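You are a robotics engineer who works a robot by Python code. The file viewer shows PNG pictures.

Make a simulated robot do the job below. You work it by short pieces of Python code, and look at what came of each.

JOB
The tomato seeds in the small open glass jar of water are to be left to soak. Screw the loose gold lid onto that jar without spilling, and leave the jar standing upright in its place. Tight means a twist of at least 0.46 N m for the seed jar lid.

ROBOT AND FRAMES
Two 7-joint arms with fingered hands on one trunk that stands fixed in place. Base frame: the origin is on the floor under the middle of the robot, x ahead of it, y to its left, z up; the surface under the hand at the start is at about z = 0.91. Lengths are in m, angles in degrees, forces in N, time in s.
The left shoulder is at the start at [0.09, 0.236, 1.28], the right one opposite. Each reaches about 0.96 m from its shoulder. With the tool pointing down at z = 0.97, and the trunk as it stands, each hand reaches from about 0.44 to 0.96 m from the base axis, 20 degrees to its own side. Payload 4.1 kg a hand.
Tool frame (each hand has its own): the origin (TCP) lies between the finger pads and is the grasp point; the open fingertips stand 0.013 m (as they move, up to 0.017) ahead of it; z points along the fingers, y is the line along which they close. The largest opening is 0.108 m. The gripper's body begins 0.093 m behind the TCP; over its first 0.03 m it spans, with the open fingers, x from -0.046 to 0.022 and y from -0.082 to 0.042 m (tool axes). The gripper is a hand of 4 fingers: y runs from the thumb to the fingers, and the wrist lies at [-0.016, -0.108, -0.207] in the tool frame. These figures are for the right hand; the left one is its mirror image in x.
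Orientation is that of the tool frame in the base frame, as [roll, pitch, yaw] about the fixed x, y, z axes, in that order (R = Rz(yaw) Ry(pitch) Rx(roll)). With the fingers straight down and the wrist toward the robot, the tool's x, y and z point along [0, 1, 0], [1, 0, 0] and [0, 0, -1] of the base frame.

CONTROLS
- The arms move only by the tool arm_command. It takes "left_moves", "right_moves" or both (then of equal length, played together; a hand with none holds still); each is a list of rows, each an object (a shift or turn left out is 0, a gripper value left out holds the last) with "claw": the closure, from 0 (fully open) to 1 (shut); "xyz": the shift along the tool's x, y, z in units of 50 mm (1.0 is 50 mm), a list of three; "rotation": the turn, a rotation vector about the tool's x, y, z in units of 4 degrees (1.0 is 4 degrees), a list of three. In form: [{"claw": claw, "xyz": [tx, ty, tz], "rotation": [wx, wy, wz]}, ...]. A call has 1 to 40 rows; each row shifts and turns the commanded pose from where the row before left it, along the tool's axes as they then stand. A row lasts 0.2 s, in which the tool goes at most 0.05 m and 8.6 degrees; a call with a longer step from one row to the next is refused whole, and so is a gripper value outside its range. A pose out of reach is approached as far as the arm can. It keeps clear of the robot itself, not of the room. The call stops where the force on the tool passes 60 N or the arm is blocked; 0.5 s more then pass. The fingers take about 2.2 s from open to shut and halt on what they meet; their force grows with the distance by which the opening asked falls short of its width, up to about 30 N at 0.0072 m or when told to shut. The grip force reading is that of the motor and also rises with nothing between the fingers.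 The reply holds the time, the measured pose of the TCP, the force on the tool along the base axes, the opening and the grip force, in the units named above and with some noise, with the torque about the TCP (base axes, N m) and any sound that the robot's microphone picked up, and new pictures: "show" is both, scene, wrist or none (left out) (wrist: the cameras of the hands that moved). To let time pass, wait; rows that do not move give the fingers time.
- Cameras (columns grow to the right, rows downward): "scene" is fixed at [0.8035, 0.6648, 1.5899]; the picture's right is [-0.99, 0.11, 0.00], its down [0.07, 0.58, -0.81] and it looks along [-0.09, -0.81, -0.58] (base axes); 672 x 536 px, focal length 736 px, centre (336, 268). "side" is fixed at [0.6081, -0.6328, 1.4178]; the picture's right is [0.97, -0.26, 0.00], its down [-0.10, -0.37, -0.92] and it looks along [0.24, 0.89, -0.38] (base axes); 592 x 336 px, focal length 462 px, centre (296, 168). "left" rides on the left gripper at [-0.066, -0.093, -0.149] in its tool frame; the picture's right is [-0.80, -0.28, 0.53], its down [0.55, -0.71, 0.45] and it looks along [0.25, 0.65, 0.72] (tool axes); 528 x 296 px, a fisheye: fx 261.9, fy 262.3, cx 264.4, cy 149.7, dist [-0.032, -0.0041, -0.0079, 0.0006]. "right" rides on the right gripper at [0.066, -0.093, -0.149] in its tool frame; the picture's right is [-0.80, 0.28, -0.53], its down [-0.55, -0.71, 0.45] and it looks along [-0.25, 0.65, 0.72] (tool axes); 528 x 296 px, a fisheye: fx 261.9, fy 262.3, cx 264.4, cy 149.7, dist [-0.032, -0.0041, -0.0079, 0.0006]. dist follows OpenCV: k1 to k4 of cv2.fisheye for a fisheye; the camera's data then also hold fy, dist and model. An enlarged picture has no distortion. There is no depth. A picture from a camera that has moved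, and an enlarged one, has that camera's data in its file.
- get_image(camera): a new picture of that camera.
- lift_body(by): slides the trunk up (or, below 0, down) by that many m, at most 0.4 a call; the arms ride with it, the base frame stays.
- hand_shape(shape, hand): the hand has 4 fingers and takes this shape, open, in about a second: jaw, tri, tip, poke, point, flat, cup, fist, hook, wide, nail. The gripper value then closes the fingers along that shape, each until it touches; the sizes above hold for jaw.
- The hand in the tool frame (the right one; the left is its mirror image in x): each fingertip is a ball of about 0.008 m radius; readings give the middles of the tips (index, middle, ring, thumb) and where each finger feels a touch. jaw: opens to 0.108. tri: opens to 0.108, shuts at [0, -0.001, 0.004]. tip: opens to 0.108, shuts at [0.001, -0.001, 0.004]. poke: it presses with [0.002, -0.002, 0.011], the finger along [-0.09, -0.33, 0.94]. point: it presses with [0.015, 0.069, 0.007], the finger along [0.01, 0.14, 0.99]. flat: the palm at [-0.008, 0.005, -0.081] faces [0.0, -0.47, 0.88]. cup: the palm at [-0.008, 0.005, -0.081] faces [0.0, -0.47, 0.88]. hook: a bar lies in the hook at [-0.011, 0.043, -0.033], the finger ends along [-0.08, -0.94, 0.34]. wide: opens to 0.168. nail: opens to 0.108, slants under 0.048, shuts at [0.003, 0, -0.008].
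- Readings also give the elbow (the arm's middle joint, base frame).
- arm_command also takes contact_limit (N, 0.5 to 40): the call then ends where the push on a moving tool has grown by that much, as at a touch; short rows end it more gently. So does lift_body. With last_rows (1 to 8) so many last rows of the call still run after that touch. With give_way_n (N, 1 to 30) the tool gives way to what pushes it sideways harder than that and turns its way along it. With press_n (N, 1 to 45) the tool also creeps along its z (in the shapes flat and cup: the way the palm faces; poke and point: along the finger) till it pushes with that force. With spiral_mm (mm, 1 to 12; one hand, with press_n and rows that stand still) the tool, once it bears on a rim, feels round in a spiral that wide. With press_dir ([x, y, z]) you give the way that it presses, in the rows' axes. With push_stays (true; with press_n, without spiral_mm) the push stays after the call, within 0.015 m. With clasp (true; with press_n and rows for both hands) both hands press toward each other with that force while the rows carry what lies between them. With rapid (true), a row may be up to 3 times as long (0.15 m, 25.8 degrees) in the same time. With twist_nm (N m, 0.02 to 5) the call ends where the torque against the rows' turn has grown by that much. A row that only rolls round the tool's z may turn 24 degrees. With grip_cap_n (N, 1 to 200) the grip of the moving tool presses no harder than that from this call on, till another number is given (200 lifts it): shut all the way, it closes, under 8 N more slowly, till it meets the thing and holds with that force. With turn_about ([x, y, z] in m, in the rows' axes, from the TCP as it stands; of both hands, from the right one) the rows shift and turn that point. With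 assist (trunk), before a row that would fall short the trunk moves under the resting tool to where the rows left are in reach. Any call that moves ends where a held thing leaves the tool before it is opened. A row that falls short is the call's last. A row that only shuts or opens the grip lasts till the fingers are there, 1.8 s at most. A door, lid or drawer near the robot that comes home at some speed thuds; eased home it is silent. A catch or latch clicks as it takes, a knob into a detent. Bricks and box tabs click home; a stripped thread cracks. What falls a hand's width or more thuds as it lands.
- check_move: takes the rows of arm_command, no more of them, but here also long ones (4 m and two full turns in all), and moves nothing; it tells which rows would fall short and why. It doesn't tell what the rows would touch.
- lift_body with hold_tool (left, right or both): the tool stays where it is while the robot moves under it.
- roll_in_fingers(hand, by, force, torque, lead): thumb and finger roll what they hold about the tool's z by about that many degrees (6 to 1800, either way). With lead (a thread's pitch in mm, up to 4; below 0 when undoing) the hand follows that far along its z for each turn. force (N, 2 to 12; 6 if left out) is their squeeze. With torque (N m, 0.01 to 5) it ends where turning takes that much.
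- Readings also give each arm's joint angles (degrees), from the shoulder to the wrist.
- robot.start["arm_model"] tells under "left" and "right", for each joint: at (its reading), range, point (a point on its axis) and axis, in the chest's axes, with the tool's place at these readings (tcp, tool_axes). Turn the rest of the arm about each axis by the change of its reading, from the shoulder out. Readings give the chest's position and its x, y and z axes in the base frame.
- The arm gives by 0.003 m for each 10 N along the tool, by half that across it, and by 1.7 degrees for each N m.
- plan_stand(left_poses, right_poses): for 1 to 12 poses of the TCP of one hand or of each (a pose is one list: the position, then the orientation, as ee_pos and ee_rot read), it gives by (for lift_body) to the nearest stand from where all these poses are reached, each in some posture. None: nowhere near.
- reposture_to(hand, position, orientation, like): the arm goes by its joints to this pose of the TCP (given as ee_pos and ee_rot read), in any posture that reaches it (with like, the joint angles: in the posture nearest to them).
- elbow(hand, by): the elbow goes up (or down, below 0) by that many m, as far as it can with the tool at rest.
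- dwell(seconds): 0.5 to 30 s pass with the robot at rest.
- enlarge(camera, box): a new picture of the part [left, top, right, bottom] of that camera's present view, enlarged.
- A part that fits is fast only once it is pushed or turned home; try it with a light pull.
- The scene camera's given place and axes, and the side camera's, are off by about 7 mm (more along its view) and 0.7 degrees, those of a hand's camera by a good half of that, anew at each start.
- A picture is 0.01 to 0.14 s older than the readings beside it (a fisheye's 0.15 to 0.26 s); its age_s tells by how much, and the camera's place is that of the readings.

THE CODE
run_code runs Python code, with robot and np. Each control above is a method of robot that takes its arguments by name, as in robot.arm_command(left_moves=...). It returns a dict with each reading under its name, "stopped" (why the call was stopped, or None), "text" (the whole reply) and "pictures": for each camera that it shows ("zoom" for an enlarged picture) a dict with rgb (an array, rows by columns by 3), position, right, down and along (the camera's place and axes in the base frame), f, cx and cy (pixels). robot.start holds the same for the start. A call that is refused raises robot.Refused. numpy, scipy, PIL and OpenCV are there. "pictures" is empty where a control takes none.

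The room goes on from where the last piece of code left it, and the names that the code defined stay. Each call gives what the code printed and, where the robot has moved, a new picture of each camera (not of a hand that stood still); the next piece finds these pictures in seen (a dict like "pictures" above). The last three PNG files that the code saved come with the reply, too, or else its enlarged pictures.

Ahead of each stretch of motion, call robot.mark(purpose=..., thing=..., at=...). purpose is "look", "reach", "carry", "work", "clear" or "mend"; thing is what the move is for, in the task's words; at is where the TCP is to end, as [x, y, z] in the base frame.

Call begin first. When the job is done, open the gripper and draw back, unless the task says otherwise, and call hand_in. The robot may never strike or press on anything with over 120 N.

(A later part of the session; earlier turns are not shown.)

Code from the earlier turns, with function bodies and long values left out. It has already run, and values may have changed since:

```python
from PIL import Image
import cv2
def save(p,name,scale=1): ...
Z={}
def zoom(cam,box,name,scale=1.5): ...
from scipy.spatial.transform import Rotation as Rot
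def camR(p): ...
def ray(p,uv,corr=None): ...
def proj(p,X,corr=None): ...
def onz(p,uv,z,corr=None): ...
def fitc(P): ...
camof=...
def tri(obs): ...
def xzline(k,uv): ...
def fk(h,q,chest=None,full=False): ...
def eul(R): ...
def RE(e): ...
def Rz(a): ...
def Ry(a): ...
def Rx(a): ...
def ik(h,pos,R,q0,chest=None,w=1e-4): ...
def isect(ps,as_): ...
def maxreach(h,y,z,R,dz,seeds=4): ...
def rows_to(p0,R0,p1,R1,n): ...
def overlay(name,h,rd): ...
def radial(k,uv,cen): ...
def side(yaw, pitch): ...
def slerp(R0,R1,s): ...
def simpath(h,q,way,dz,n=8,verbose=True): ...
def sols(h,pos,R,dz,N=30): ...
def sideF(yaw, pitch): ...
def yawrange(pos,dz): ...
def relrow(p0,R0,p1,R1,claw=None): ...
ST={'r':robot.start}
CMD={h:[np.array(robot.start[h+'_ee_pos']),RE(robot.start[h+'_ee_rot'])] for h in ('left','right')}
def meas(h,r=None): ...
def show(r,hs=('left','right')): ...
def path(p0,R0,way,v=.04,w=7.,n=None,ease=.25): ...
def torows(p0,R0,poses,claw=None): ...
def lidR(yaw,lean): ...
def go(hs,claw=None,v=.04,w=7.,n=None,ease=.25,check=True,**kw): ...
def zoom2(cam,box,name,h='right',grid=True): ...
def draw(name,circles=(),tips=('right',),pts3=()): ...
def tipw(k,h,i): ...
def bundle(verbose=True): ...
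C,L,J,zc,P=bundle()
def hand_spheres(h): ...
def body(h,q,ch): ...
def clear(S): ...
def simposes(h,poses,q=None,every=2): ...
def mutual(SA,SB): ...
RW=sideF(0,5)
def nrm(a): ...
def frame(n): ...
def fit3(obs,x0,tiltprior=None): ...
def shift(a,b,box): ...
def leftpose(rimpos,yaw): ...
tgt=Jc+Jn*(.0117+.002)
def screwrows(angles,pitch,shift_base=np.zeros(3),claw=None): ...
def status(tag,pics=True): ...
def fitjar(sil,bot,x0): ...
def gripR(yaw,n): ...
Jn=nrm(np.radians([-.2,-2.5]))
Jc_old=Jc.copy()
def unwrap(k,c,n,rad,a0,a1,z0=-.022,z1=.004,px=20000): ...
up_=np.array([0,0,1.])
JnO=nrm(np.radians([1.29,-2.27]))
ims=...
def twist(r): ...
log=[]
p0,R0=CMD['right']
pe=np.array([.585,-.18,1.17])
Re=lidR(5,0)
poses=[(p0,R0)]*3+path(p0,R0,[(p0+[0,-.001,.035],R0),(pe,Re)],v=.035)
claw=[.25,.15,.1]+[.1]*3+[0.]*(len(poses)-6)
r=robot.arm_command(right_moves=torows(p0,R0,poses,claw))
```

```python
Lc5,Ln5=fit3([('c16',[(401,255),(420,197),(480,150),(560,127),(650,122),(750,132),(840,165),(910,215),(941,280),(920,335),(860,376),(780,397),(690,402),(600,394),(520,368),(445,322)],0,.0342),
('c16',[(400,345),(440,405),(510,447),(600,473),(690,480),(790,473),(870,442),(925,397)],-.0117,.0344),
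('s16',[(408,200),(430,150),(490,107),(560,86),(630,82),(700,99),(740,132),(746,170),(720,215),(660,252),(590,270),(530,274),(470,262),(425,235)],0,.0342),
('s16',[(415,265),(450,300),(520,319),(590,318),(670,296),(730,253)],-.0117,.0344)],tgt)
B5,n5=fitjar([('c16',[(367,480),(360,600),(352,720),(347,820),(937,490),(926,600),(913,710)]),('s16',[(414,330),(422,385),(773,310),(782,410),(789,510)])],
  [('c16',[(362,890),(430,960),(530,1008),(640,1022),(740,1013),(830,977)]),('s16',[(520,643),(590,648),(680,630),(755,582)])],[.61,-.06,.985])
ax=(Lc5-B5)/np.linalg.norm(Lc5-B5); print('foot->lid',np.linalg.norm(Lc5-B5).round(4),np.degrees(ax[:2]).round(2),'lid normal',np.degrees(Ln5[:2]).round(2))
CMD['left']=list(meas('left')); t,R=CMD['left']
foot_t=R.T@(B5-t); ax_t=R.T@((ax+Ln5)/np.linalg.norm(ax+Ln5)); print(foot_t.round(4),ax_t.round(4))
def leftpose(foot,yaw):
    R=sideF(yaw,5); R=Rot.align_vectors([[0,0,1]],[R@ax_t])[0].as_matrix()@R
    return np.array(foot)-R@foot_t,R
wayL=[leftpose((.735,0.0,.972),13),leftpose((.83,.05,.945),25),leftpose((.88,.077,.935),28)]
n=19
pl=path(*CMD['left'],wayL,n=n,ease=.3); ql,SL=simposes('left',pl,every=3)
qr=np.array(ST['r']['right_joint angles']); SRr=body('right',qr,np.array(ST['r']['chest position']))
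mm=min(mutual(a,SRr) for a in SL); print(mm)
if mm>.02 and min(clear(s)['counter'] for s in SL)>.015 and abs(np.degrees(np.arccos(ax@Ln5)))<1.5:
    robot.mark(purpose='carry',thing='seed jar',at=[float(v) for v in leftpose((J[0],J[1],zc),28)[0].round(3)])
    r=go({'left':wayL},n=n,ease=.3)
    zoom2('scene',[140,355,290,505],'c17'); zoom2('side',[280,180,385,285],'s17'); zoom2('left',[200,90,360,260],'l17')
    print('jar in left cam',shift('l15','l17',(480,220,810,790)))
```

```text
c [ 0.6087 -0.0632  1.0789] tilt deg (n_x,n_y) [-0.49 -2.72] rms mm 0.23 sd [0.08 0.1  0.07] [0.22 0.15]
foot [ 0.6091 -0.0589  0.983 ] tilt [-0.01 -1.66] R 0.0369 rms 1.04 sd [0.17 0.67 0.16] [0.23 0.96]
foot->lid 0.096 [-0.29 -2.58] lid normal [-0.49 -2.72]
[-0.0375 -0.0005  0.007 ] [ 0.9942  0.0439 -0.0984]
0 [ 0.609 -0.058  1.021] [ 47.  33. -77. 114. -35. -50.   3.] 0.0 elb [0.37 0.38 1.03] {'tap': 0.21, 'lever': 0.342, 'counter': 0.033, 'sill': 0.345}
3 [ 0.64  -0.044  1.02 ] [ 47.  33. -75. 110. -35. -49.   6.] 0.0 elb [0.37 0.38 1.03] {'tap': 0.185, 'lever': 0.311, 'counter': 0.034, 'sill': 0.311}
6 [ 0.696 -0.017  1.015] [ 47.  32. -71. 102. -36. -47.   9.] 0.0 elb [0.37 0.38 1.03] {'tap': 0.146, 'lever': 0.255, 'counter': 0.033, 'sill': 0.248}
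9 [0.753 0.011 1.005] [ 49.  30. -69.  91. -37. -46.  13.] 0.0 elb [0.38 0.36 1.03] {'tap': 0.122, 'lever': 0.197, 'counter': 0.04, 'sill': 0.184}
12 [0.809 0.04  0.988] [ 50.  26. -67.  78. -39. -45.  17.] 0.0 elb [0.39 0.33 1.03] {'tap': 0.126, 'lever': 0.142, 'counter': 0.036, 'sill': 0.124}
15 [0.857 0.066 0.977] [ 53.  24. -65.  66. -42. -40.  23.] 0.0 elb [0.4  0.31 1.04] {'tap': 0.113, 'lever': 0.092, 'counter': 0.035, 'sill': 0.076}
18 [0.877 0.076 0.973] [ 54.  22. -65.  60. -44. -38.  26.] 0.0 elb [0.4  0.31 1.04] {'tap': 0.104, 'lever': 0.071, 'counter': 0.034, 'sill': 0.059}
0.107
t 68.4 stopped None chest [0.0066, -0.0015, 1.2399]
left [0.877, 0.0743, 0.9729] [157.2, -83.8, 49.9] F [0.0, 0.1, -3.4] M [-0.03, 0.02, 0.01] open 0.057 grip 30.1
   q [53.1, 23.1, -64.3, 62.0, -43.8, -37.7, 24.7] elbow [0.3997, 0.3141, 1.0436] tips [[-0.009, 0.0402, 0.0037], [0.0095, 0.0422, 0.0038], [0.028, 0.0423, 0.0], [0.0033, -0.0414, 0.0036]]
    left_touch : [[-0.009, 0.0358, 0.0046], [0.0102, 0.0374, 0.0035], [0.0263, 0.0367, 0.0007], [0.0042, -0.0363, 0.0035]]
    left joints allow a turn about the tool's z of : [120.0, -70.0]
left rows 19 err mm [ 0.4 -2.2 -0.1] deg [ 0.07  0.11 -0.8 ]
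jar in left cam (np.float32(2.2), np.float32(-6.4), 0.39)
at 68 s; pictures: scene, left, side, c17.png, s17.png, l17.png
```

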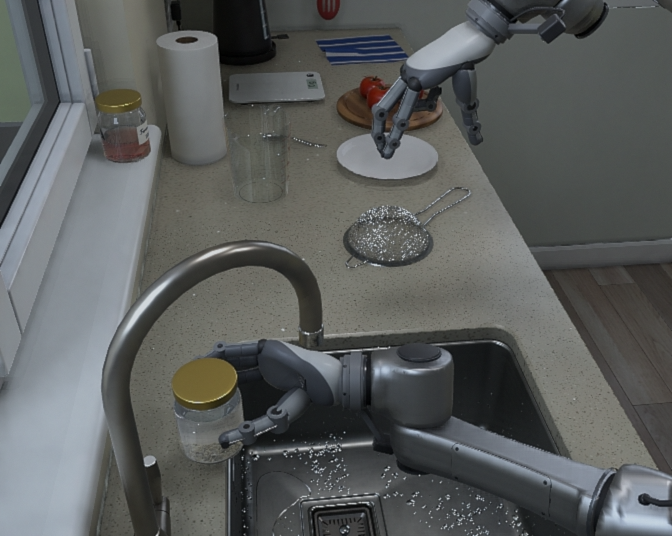

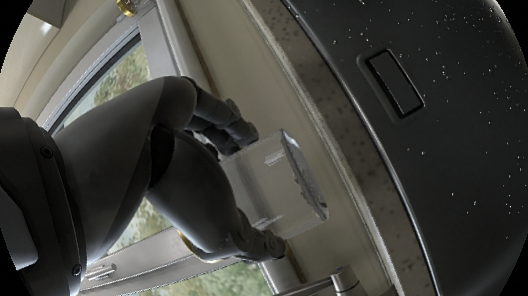

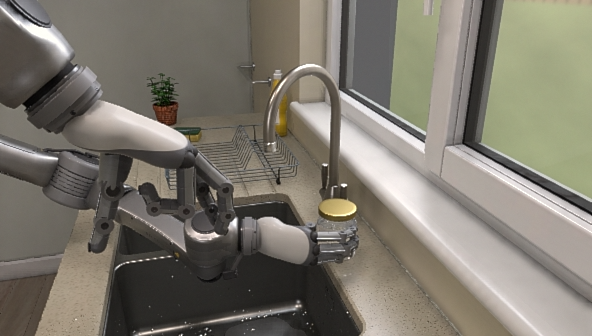

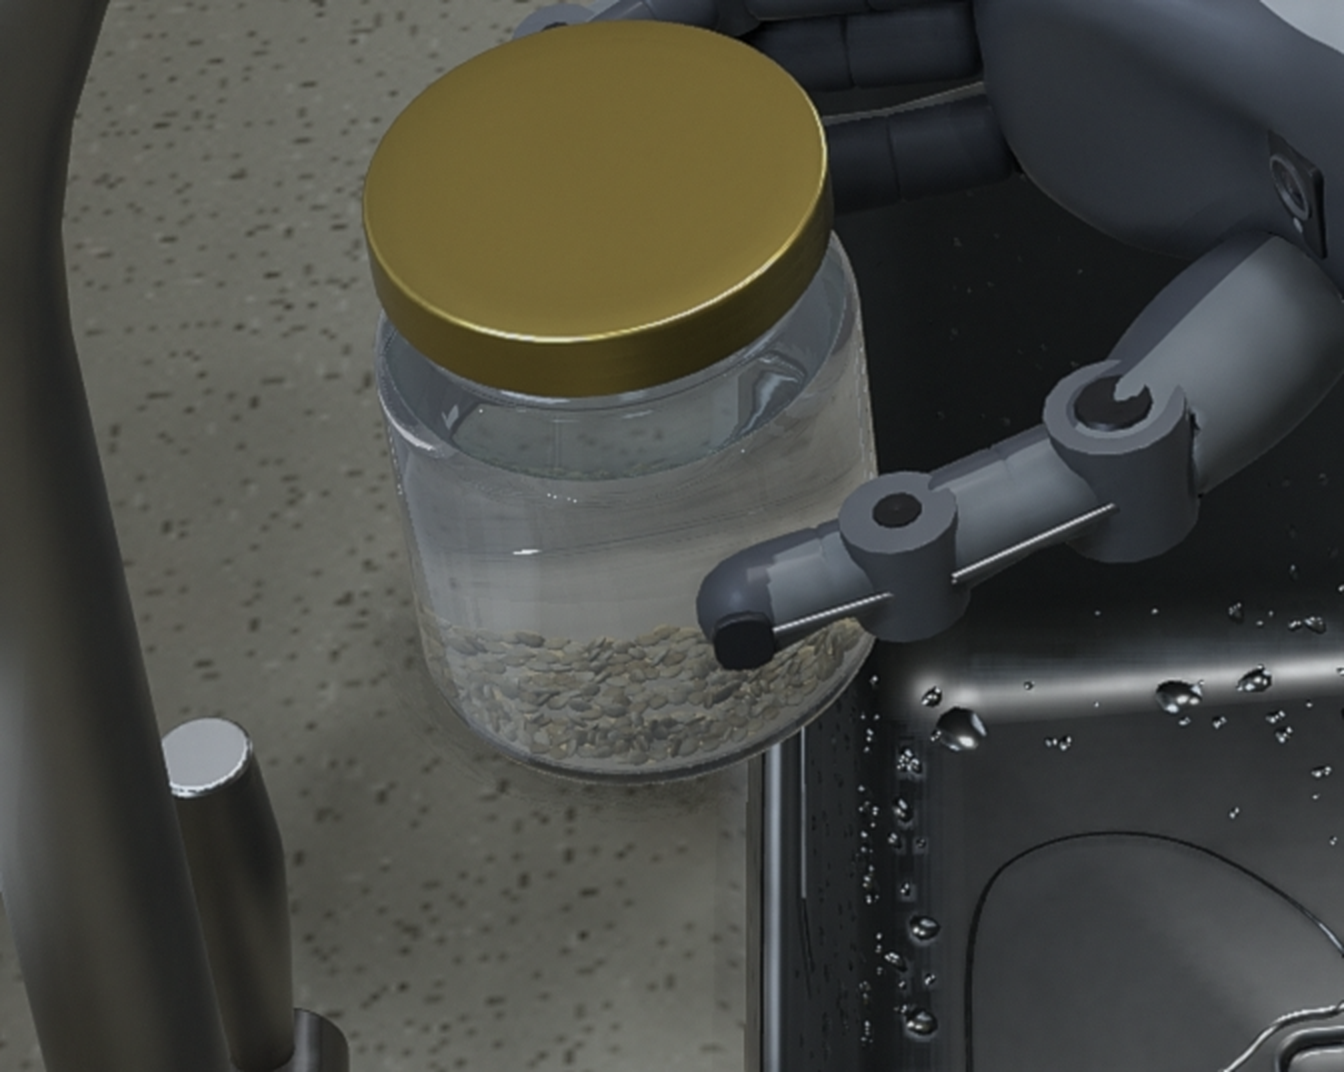

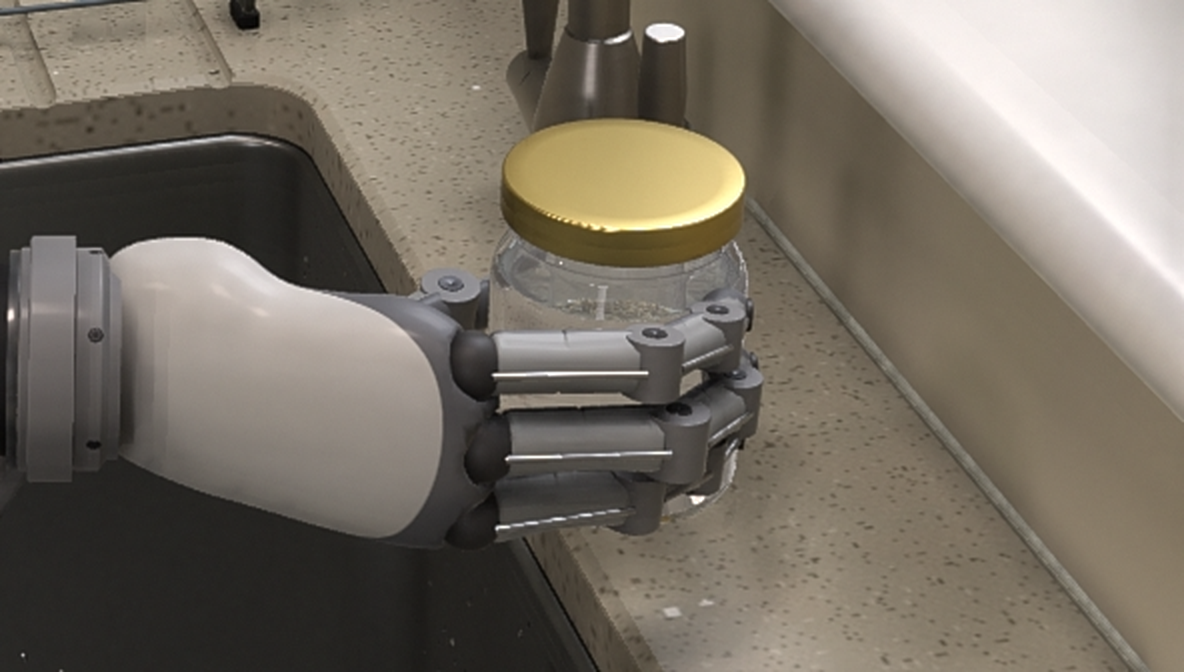

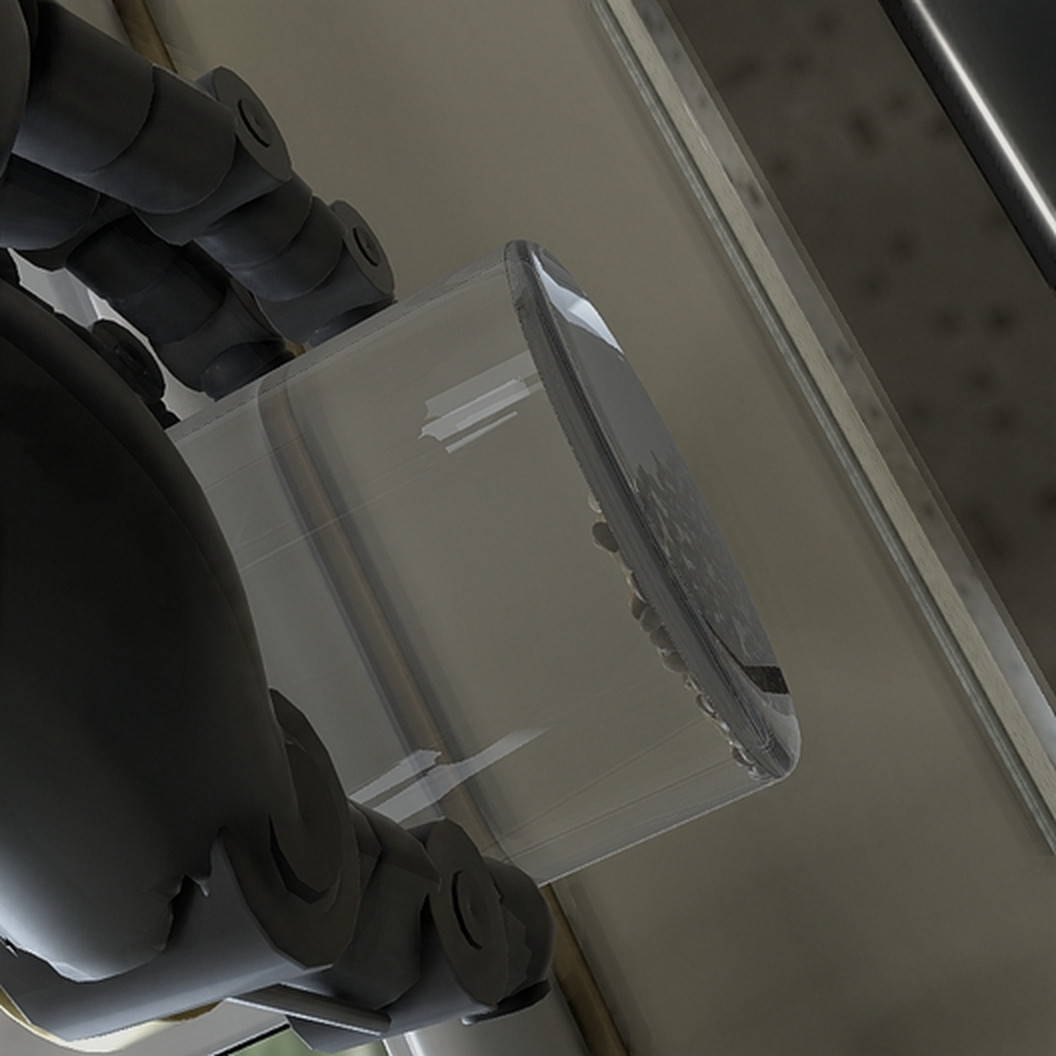

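```python
Lc6,Ln6=fit3([('c17',[(364,205),(385,135),(450,70),(540,30),(630,19),(720,33),(790,80),(823,150),(808,220),(750,280),(670,323),(570,340),(480,333),(415,300),(378,255)],0,.0342),
('c17',[(385,310),(430,360),(500,388),(580,397),(680,380),(770,328),(820,265)],-.0117,.0344),
('s17',[(503,170),(530,137),(600,118),(680,127),(730,155),(745,185),(720,215),(670,229),(605,228),(550,215),(515,195)],0,.0342),
('s17',[(505,220),(550,252),(630,266),(700,257),(738,232)],-.0117,.0344)],[.88,.077,1.03])
foot=Lc6-.096*Ln6; print('foot',foot.round(4))
p0,R0=CMD['left']; dR=Rot.align_vectors([[0,0,1]],[Ln6])[0].as_matrix()
R1=dR@R0; p1=np.array([J[0],J[1],zc+.006])+dR@(p0-foot)
print(p0,p1)
if np.degrees(np.arccos(Ln6[2]))<2.5:
    poses=path(p0,R0,[((p0+p1)/2+[0,0,.001],slerp(R0,R1,.6)),(p1,R1)],n=9)+[(p1-[0,0,.0012*i],R1) for i in range(1,9)]
    r=robot.arm_command(left_moves=torows(p0,R0,poses),contact_limit=3.5); show(r,['left'])
    zoom2('scene',[110,370,260,520],'c18'); zoom2('side',[295,180,405,290],'s18')
    for k in ('c18','s18'): draw(k,[([J[0],J[1],zc+.096],.0342),([J[0],J[1],zc+.004],.0365)],tips=())
```

```text
c [0.8806 0.0756 1.0308] tilt deg (n_x,n_y) [0.35 0.11] rms mm 0.27 sd [0.08 0.11 0.08] [0.25 0.18]
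foot [0.8801 0.0754 0.9348]
[0.87655011 0.0764612  0.97298067] [0.91699452 0.0993639  0.95511155]
t 72.8 stopped stopped in row 17 (left hand): the force on the tool changed by as much as was asked; the commanded pose now lies on the row's line, as far along as the tool got chest [0.0062, -0.0014, 1.2399]
left [0.9167, 0.0961, 0.9495] [153.2, -84.2, 54.5] F [-0.1, 0.4, -1.5] M [-0.04, 0.04, 0.01] open 0.057 grip 30.2
   q [55.9, 19.7, -63.9, 44.7, -58.0, -29.0, 42.1] elbow [0.4155, 0.2876, 1.0503] tips [[-0.009, 0.0402, 0.0037], [0.0109, 0.0418, 0.0038], [0.028, 0.0423, 0.0], [0.0033, -0.0414, 0.0036]]
    left_touch : [[-0.0092, 0.0364, 0.0042], [0.0099, 0.0374, 0.0046], [0.0263, 0.0373, 0.0008], [0.004, -0.0356, 0.0031]]
    left joints allow a turn about the tool's z of : [0.0, -40.0]
    stopped in row 17 (left hand) : the force on the tool changed by as much as was asked; the commanded pose now lies on the row's line, as far along as the tool got
at 73 s; pictures: scene, left, side, c18.png, s18.png
```

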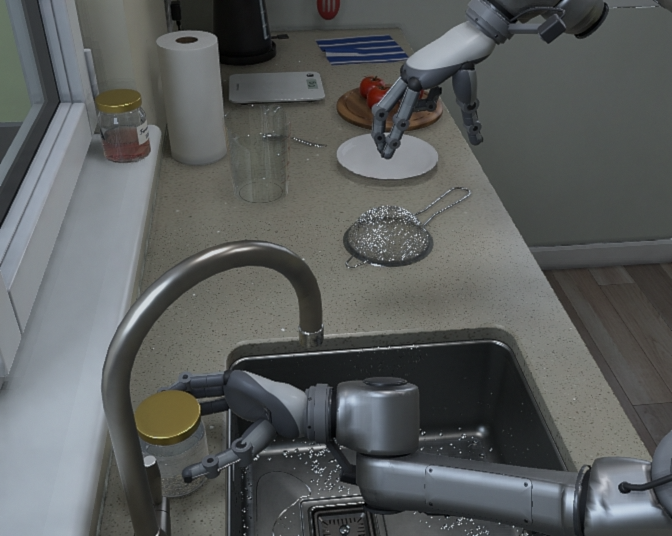

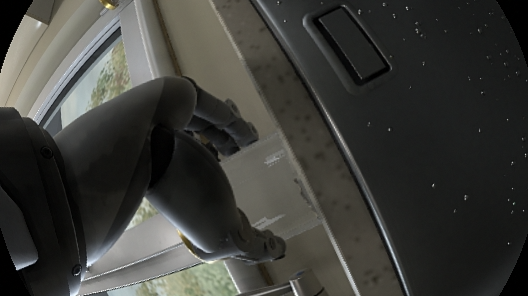

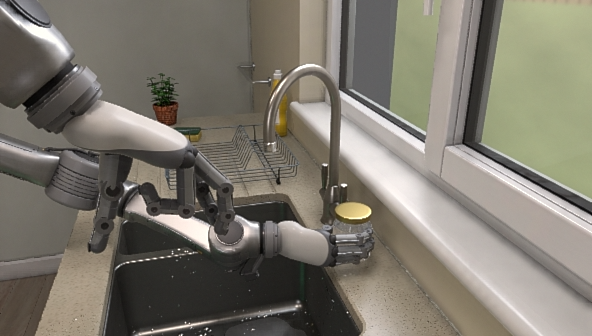

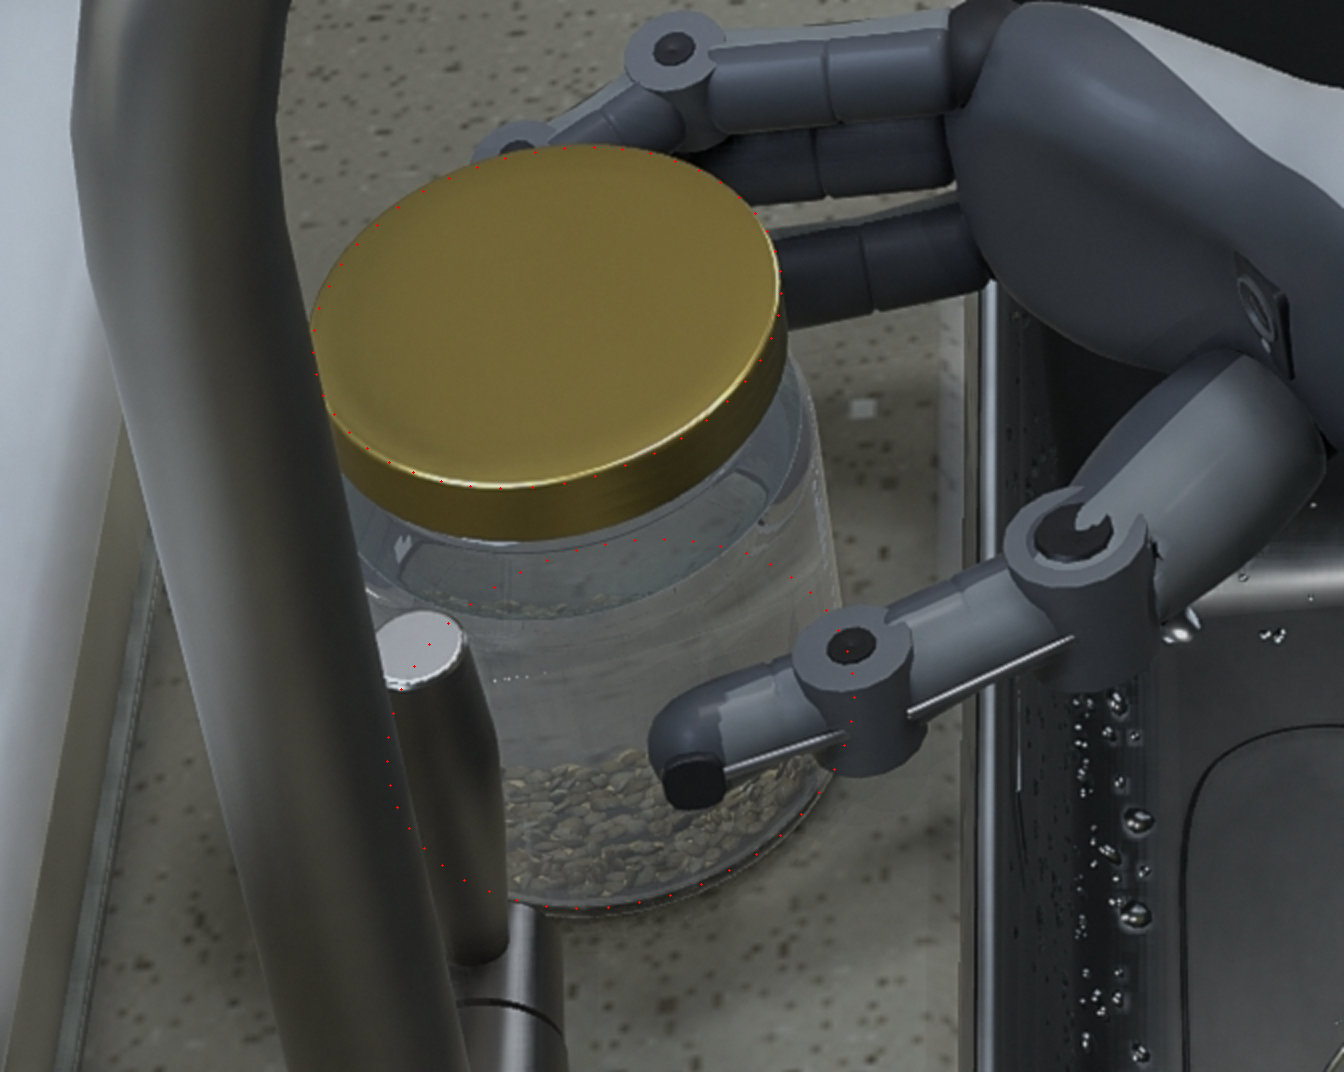

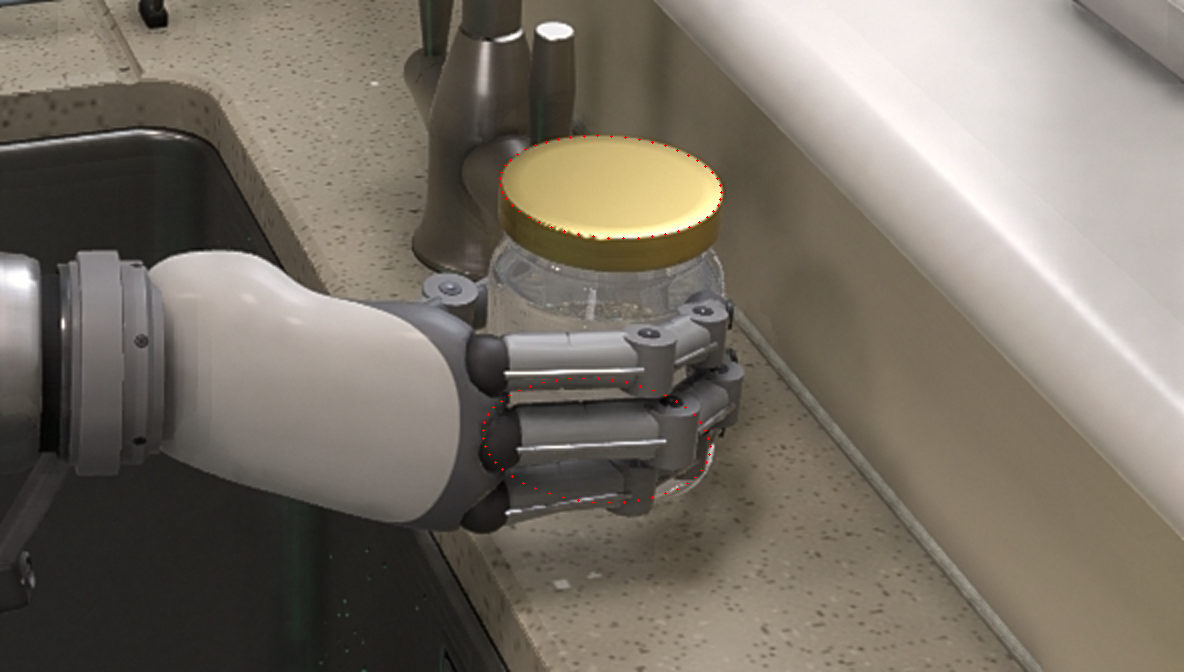

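```python
p0,R0=meas('left'); zdir=R0[:,2]
pe=np.array([.72,.02,1.02])
way=[(p0-zdir*.05,R0),(p0-zdir*.11+[0,0,.008],R0),(pe,Rz(-8)@R0)]
mv=path(p0,R0,way,v=.03); ql,SL=simposes('left',mv,every=4)
poses=[(p0-[0,0,.0004],R0)]+[(p0-[0,0,.0004],R0)]*3+mv
claw=[.36,.22,.1,.1]+[.1]*5+[0.]*(len(mv)-5)
robot.mark(purpose='clear',thing='seed jar',at=[float(v) for v in pe])
rows=torows(p0,R0,poses,claw)
if 'every row' in robot.check_move(left_moves=rows)['text'] and min(clear(s)['counter'] for s in SL)>.01:
    r=robot.arm_command(left_moves=rows); show(r)
    zoom2('scene',[110,370,260,520],'c19'); zoom2('side',[305,185,400,275],'s19')
    for k in ('c19','s19'): draw(k,[([J[0],J[1],zc+.096],.0342),([J[0],J[1],zc+.004],.0365)],tips=())
```

```text
0 [0.911 0.093 0.95 ] [ 56.  20. -64.  45. -57. -30.  41.] 0.0 elb [0.41 0.28 1.05] {'tap': 0.077, 'lever': 0.033, 'counter': 0.023, 'sill': 0.048}
4 [0.829 0.049 0.964] [ 49.  22. -64.  70. -44. -45.  20.] 0.0 elb [0.39 0.31 1.02] {'tap': 0.146, 'lever': 0.125, 'counter': 0.02, 'sill': 0.106}
8 [0.739 0.022 1.007] [ 46.  27. -66.  94. -37. -55.   8.] 0.0 elb [0.37 0.35 1.01] {'tap': 0.122, 'lever': 0.212, 'counter': 0.028, 'sill': 0.192}
10 [0.72 0.02 1.02] [ 45.  29. -67.  99. -36. -55.   6.] 0.0 elb [0.37 0.36 1.01] {'tap': 0.119, 'lever': 0.228, 'counter': 0.036, 'sill': 0.213}
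t 77.5 stopped None chest [0.005, -0.0011, 1.2398]
left [0.7196, 0.0207, 1.0197] [152.5, -83.9, 47.1] F [-0.5, -0.6, -0.4] M [-0.01, 0.0, 0.01] open 0.1044 grip 0.0
   q [44.2, 29.0, -65.5, 100.1, -35.6, -55.0, 4.1] elbow [0.3607, 0.3645, 1.0047] tips [[-0.0081, 0.0592, 0.0029], [0.0099, 0.062, 0.0052], [0.0275, 0.0617, 0.0007], [0.0074, -0.061, 0.0013]]
right [0.5857, -0.1798, 1.1705] [-179.8, 0.0, 93.7] F [-0.4, 0.4, 0.1] M [-0.04, 0.01, 0.01] open 0.108 grip 0.0
   q [96.0, 73.9, -80.2, 134.0, 68.9, -74.1, 82.9] elbow [0.3267, -0.5115, 1.3808] tips [[0.0095, 0.0606, 0.0036], [-0.0089, 0.0625, 0.004], [-0.0269, -0.0071, -0.0596], [-0.0071, -0.0604, 0.0018]]
    left joints allow a turn about the tool's z of : [220.0, -140.0]
at 77 s; pictures: scene, left, side, c19.png, s19.png
```

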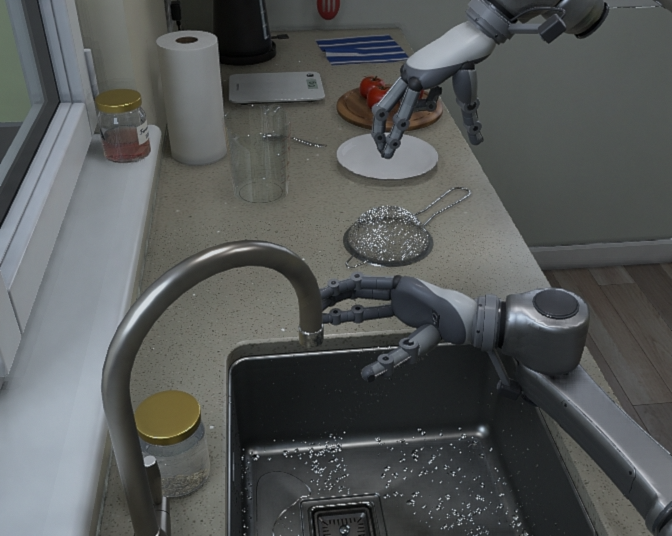

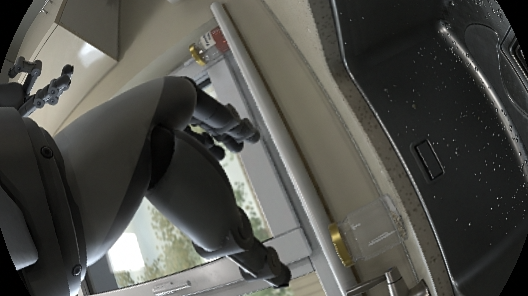

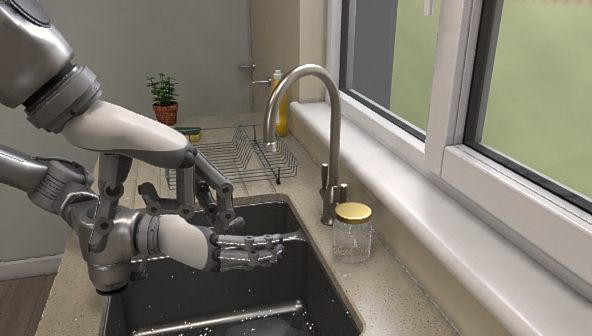

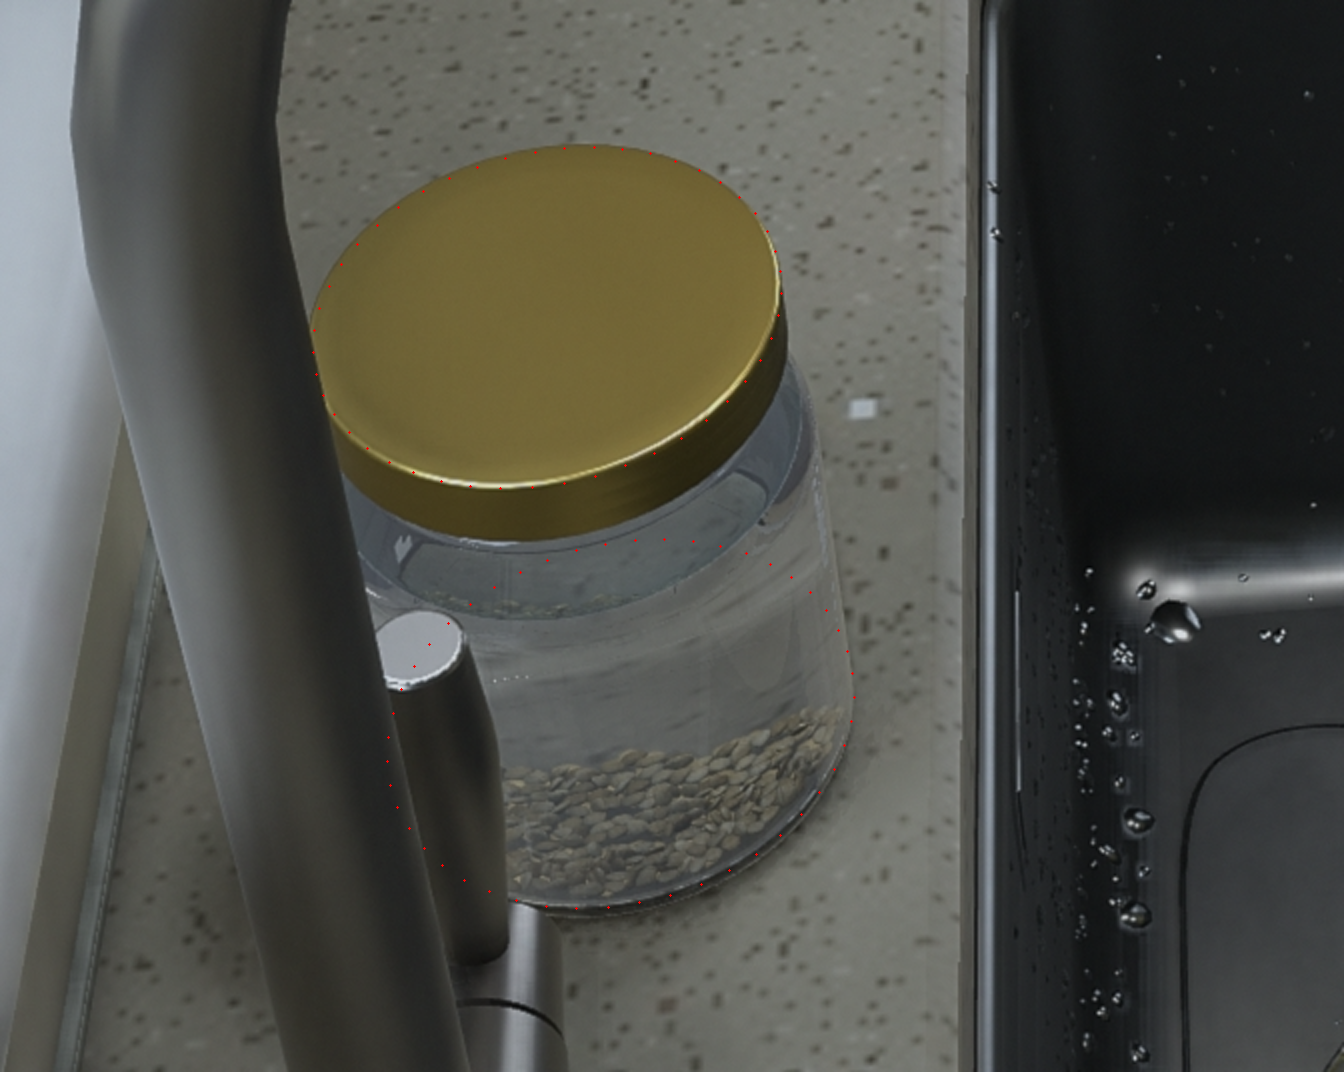

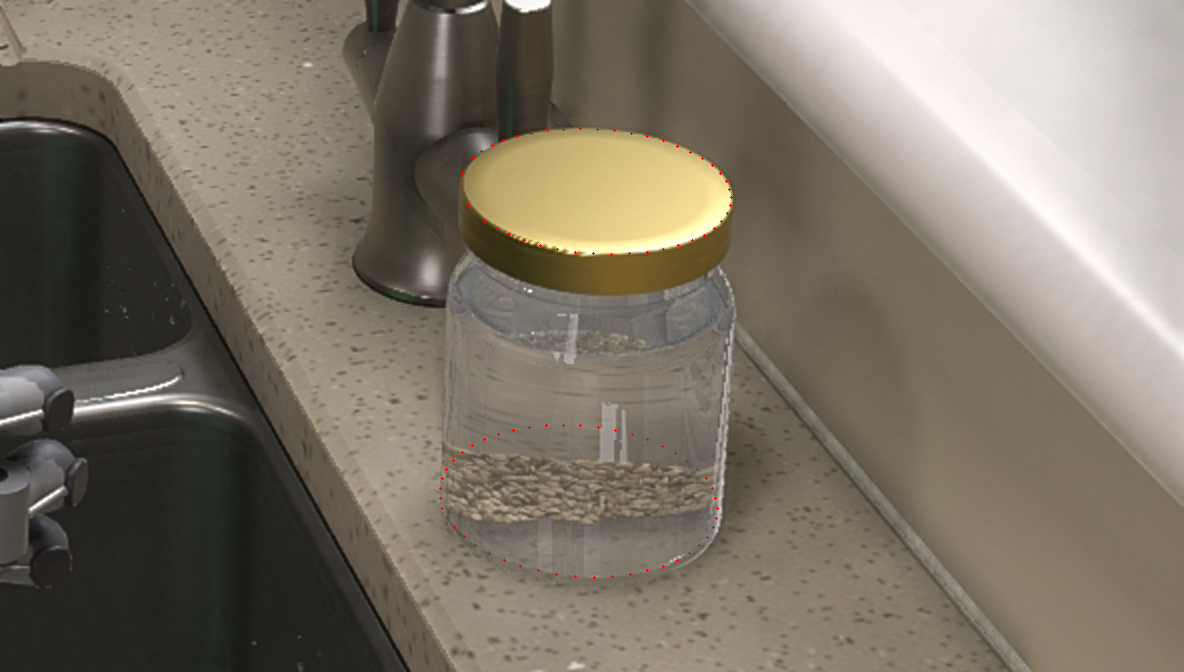

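Request:
hand_in()

```text
Handed in.
```

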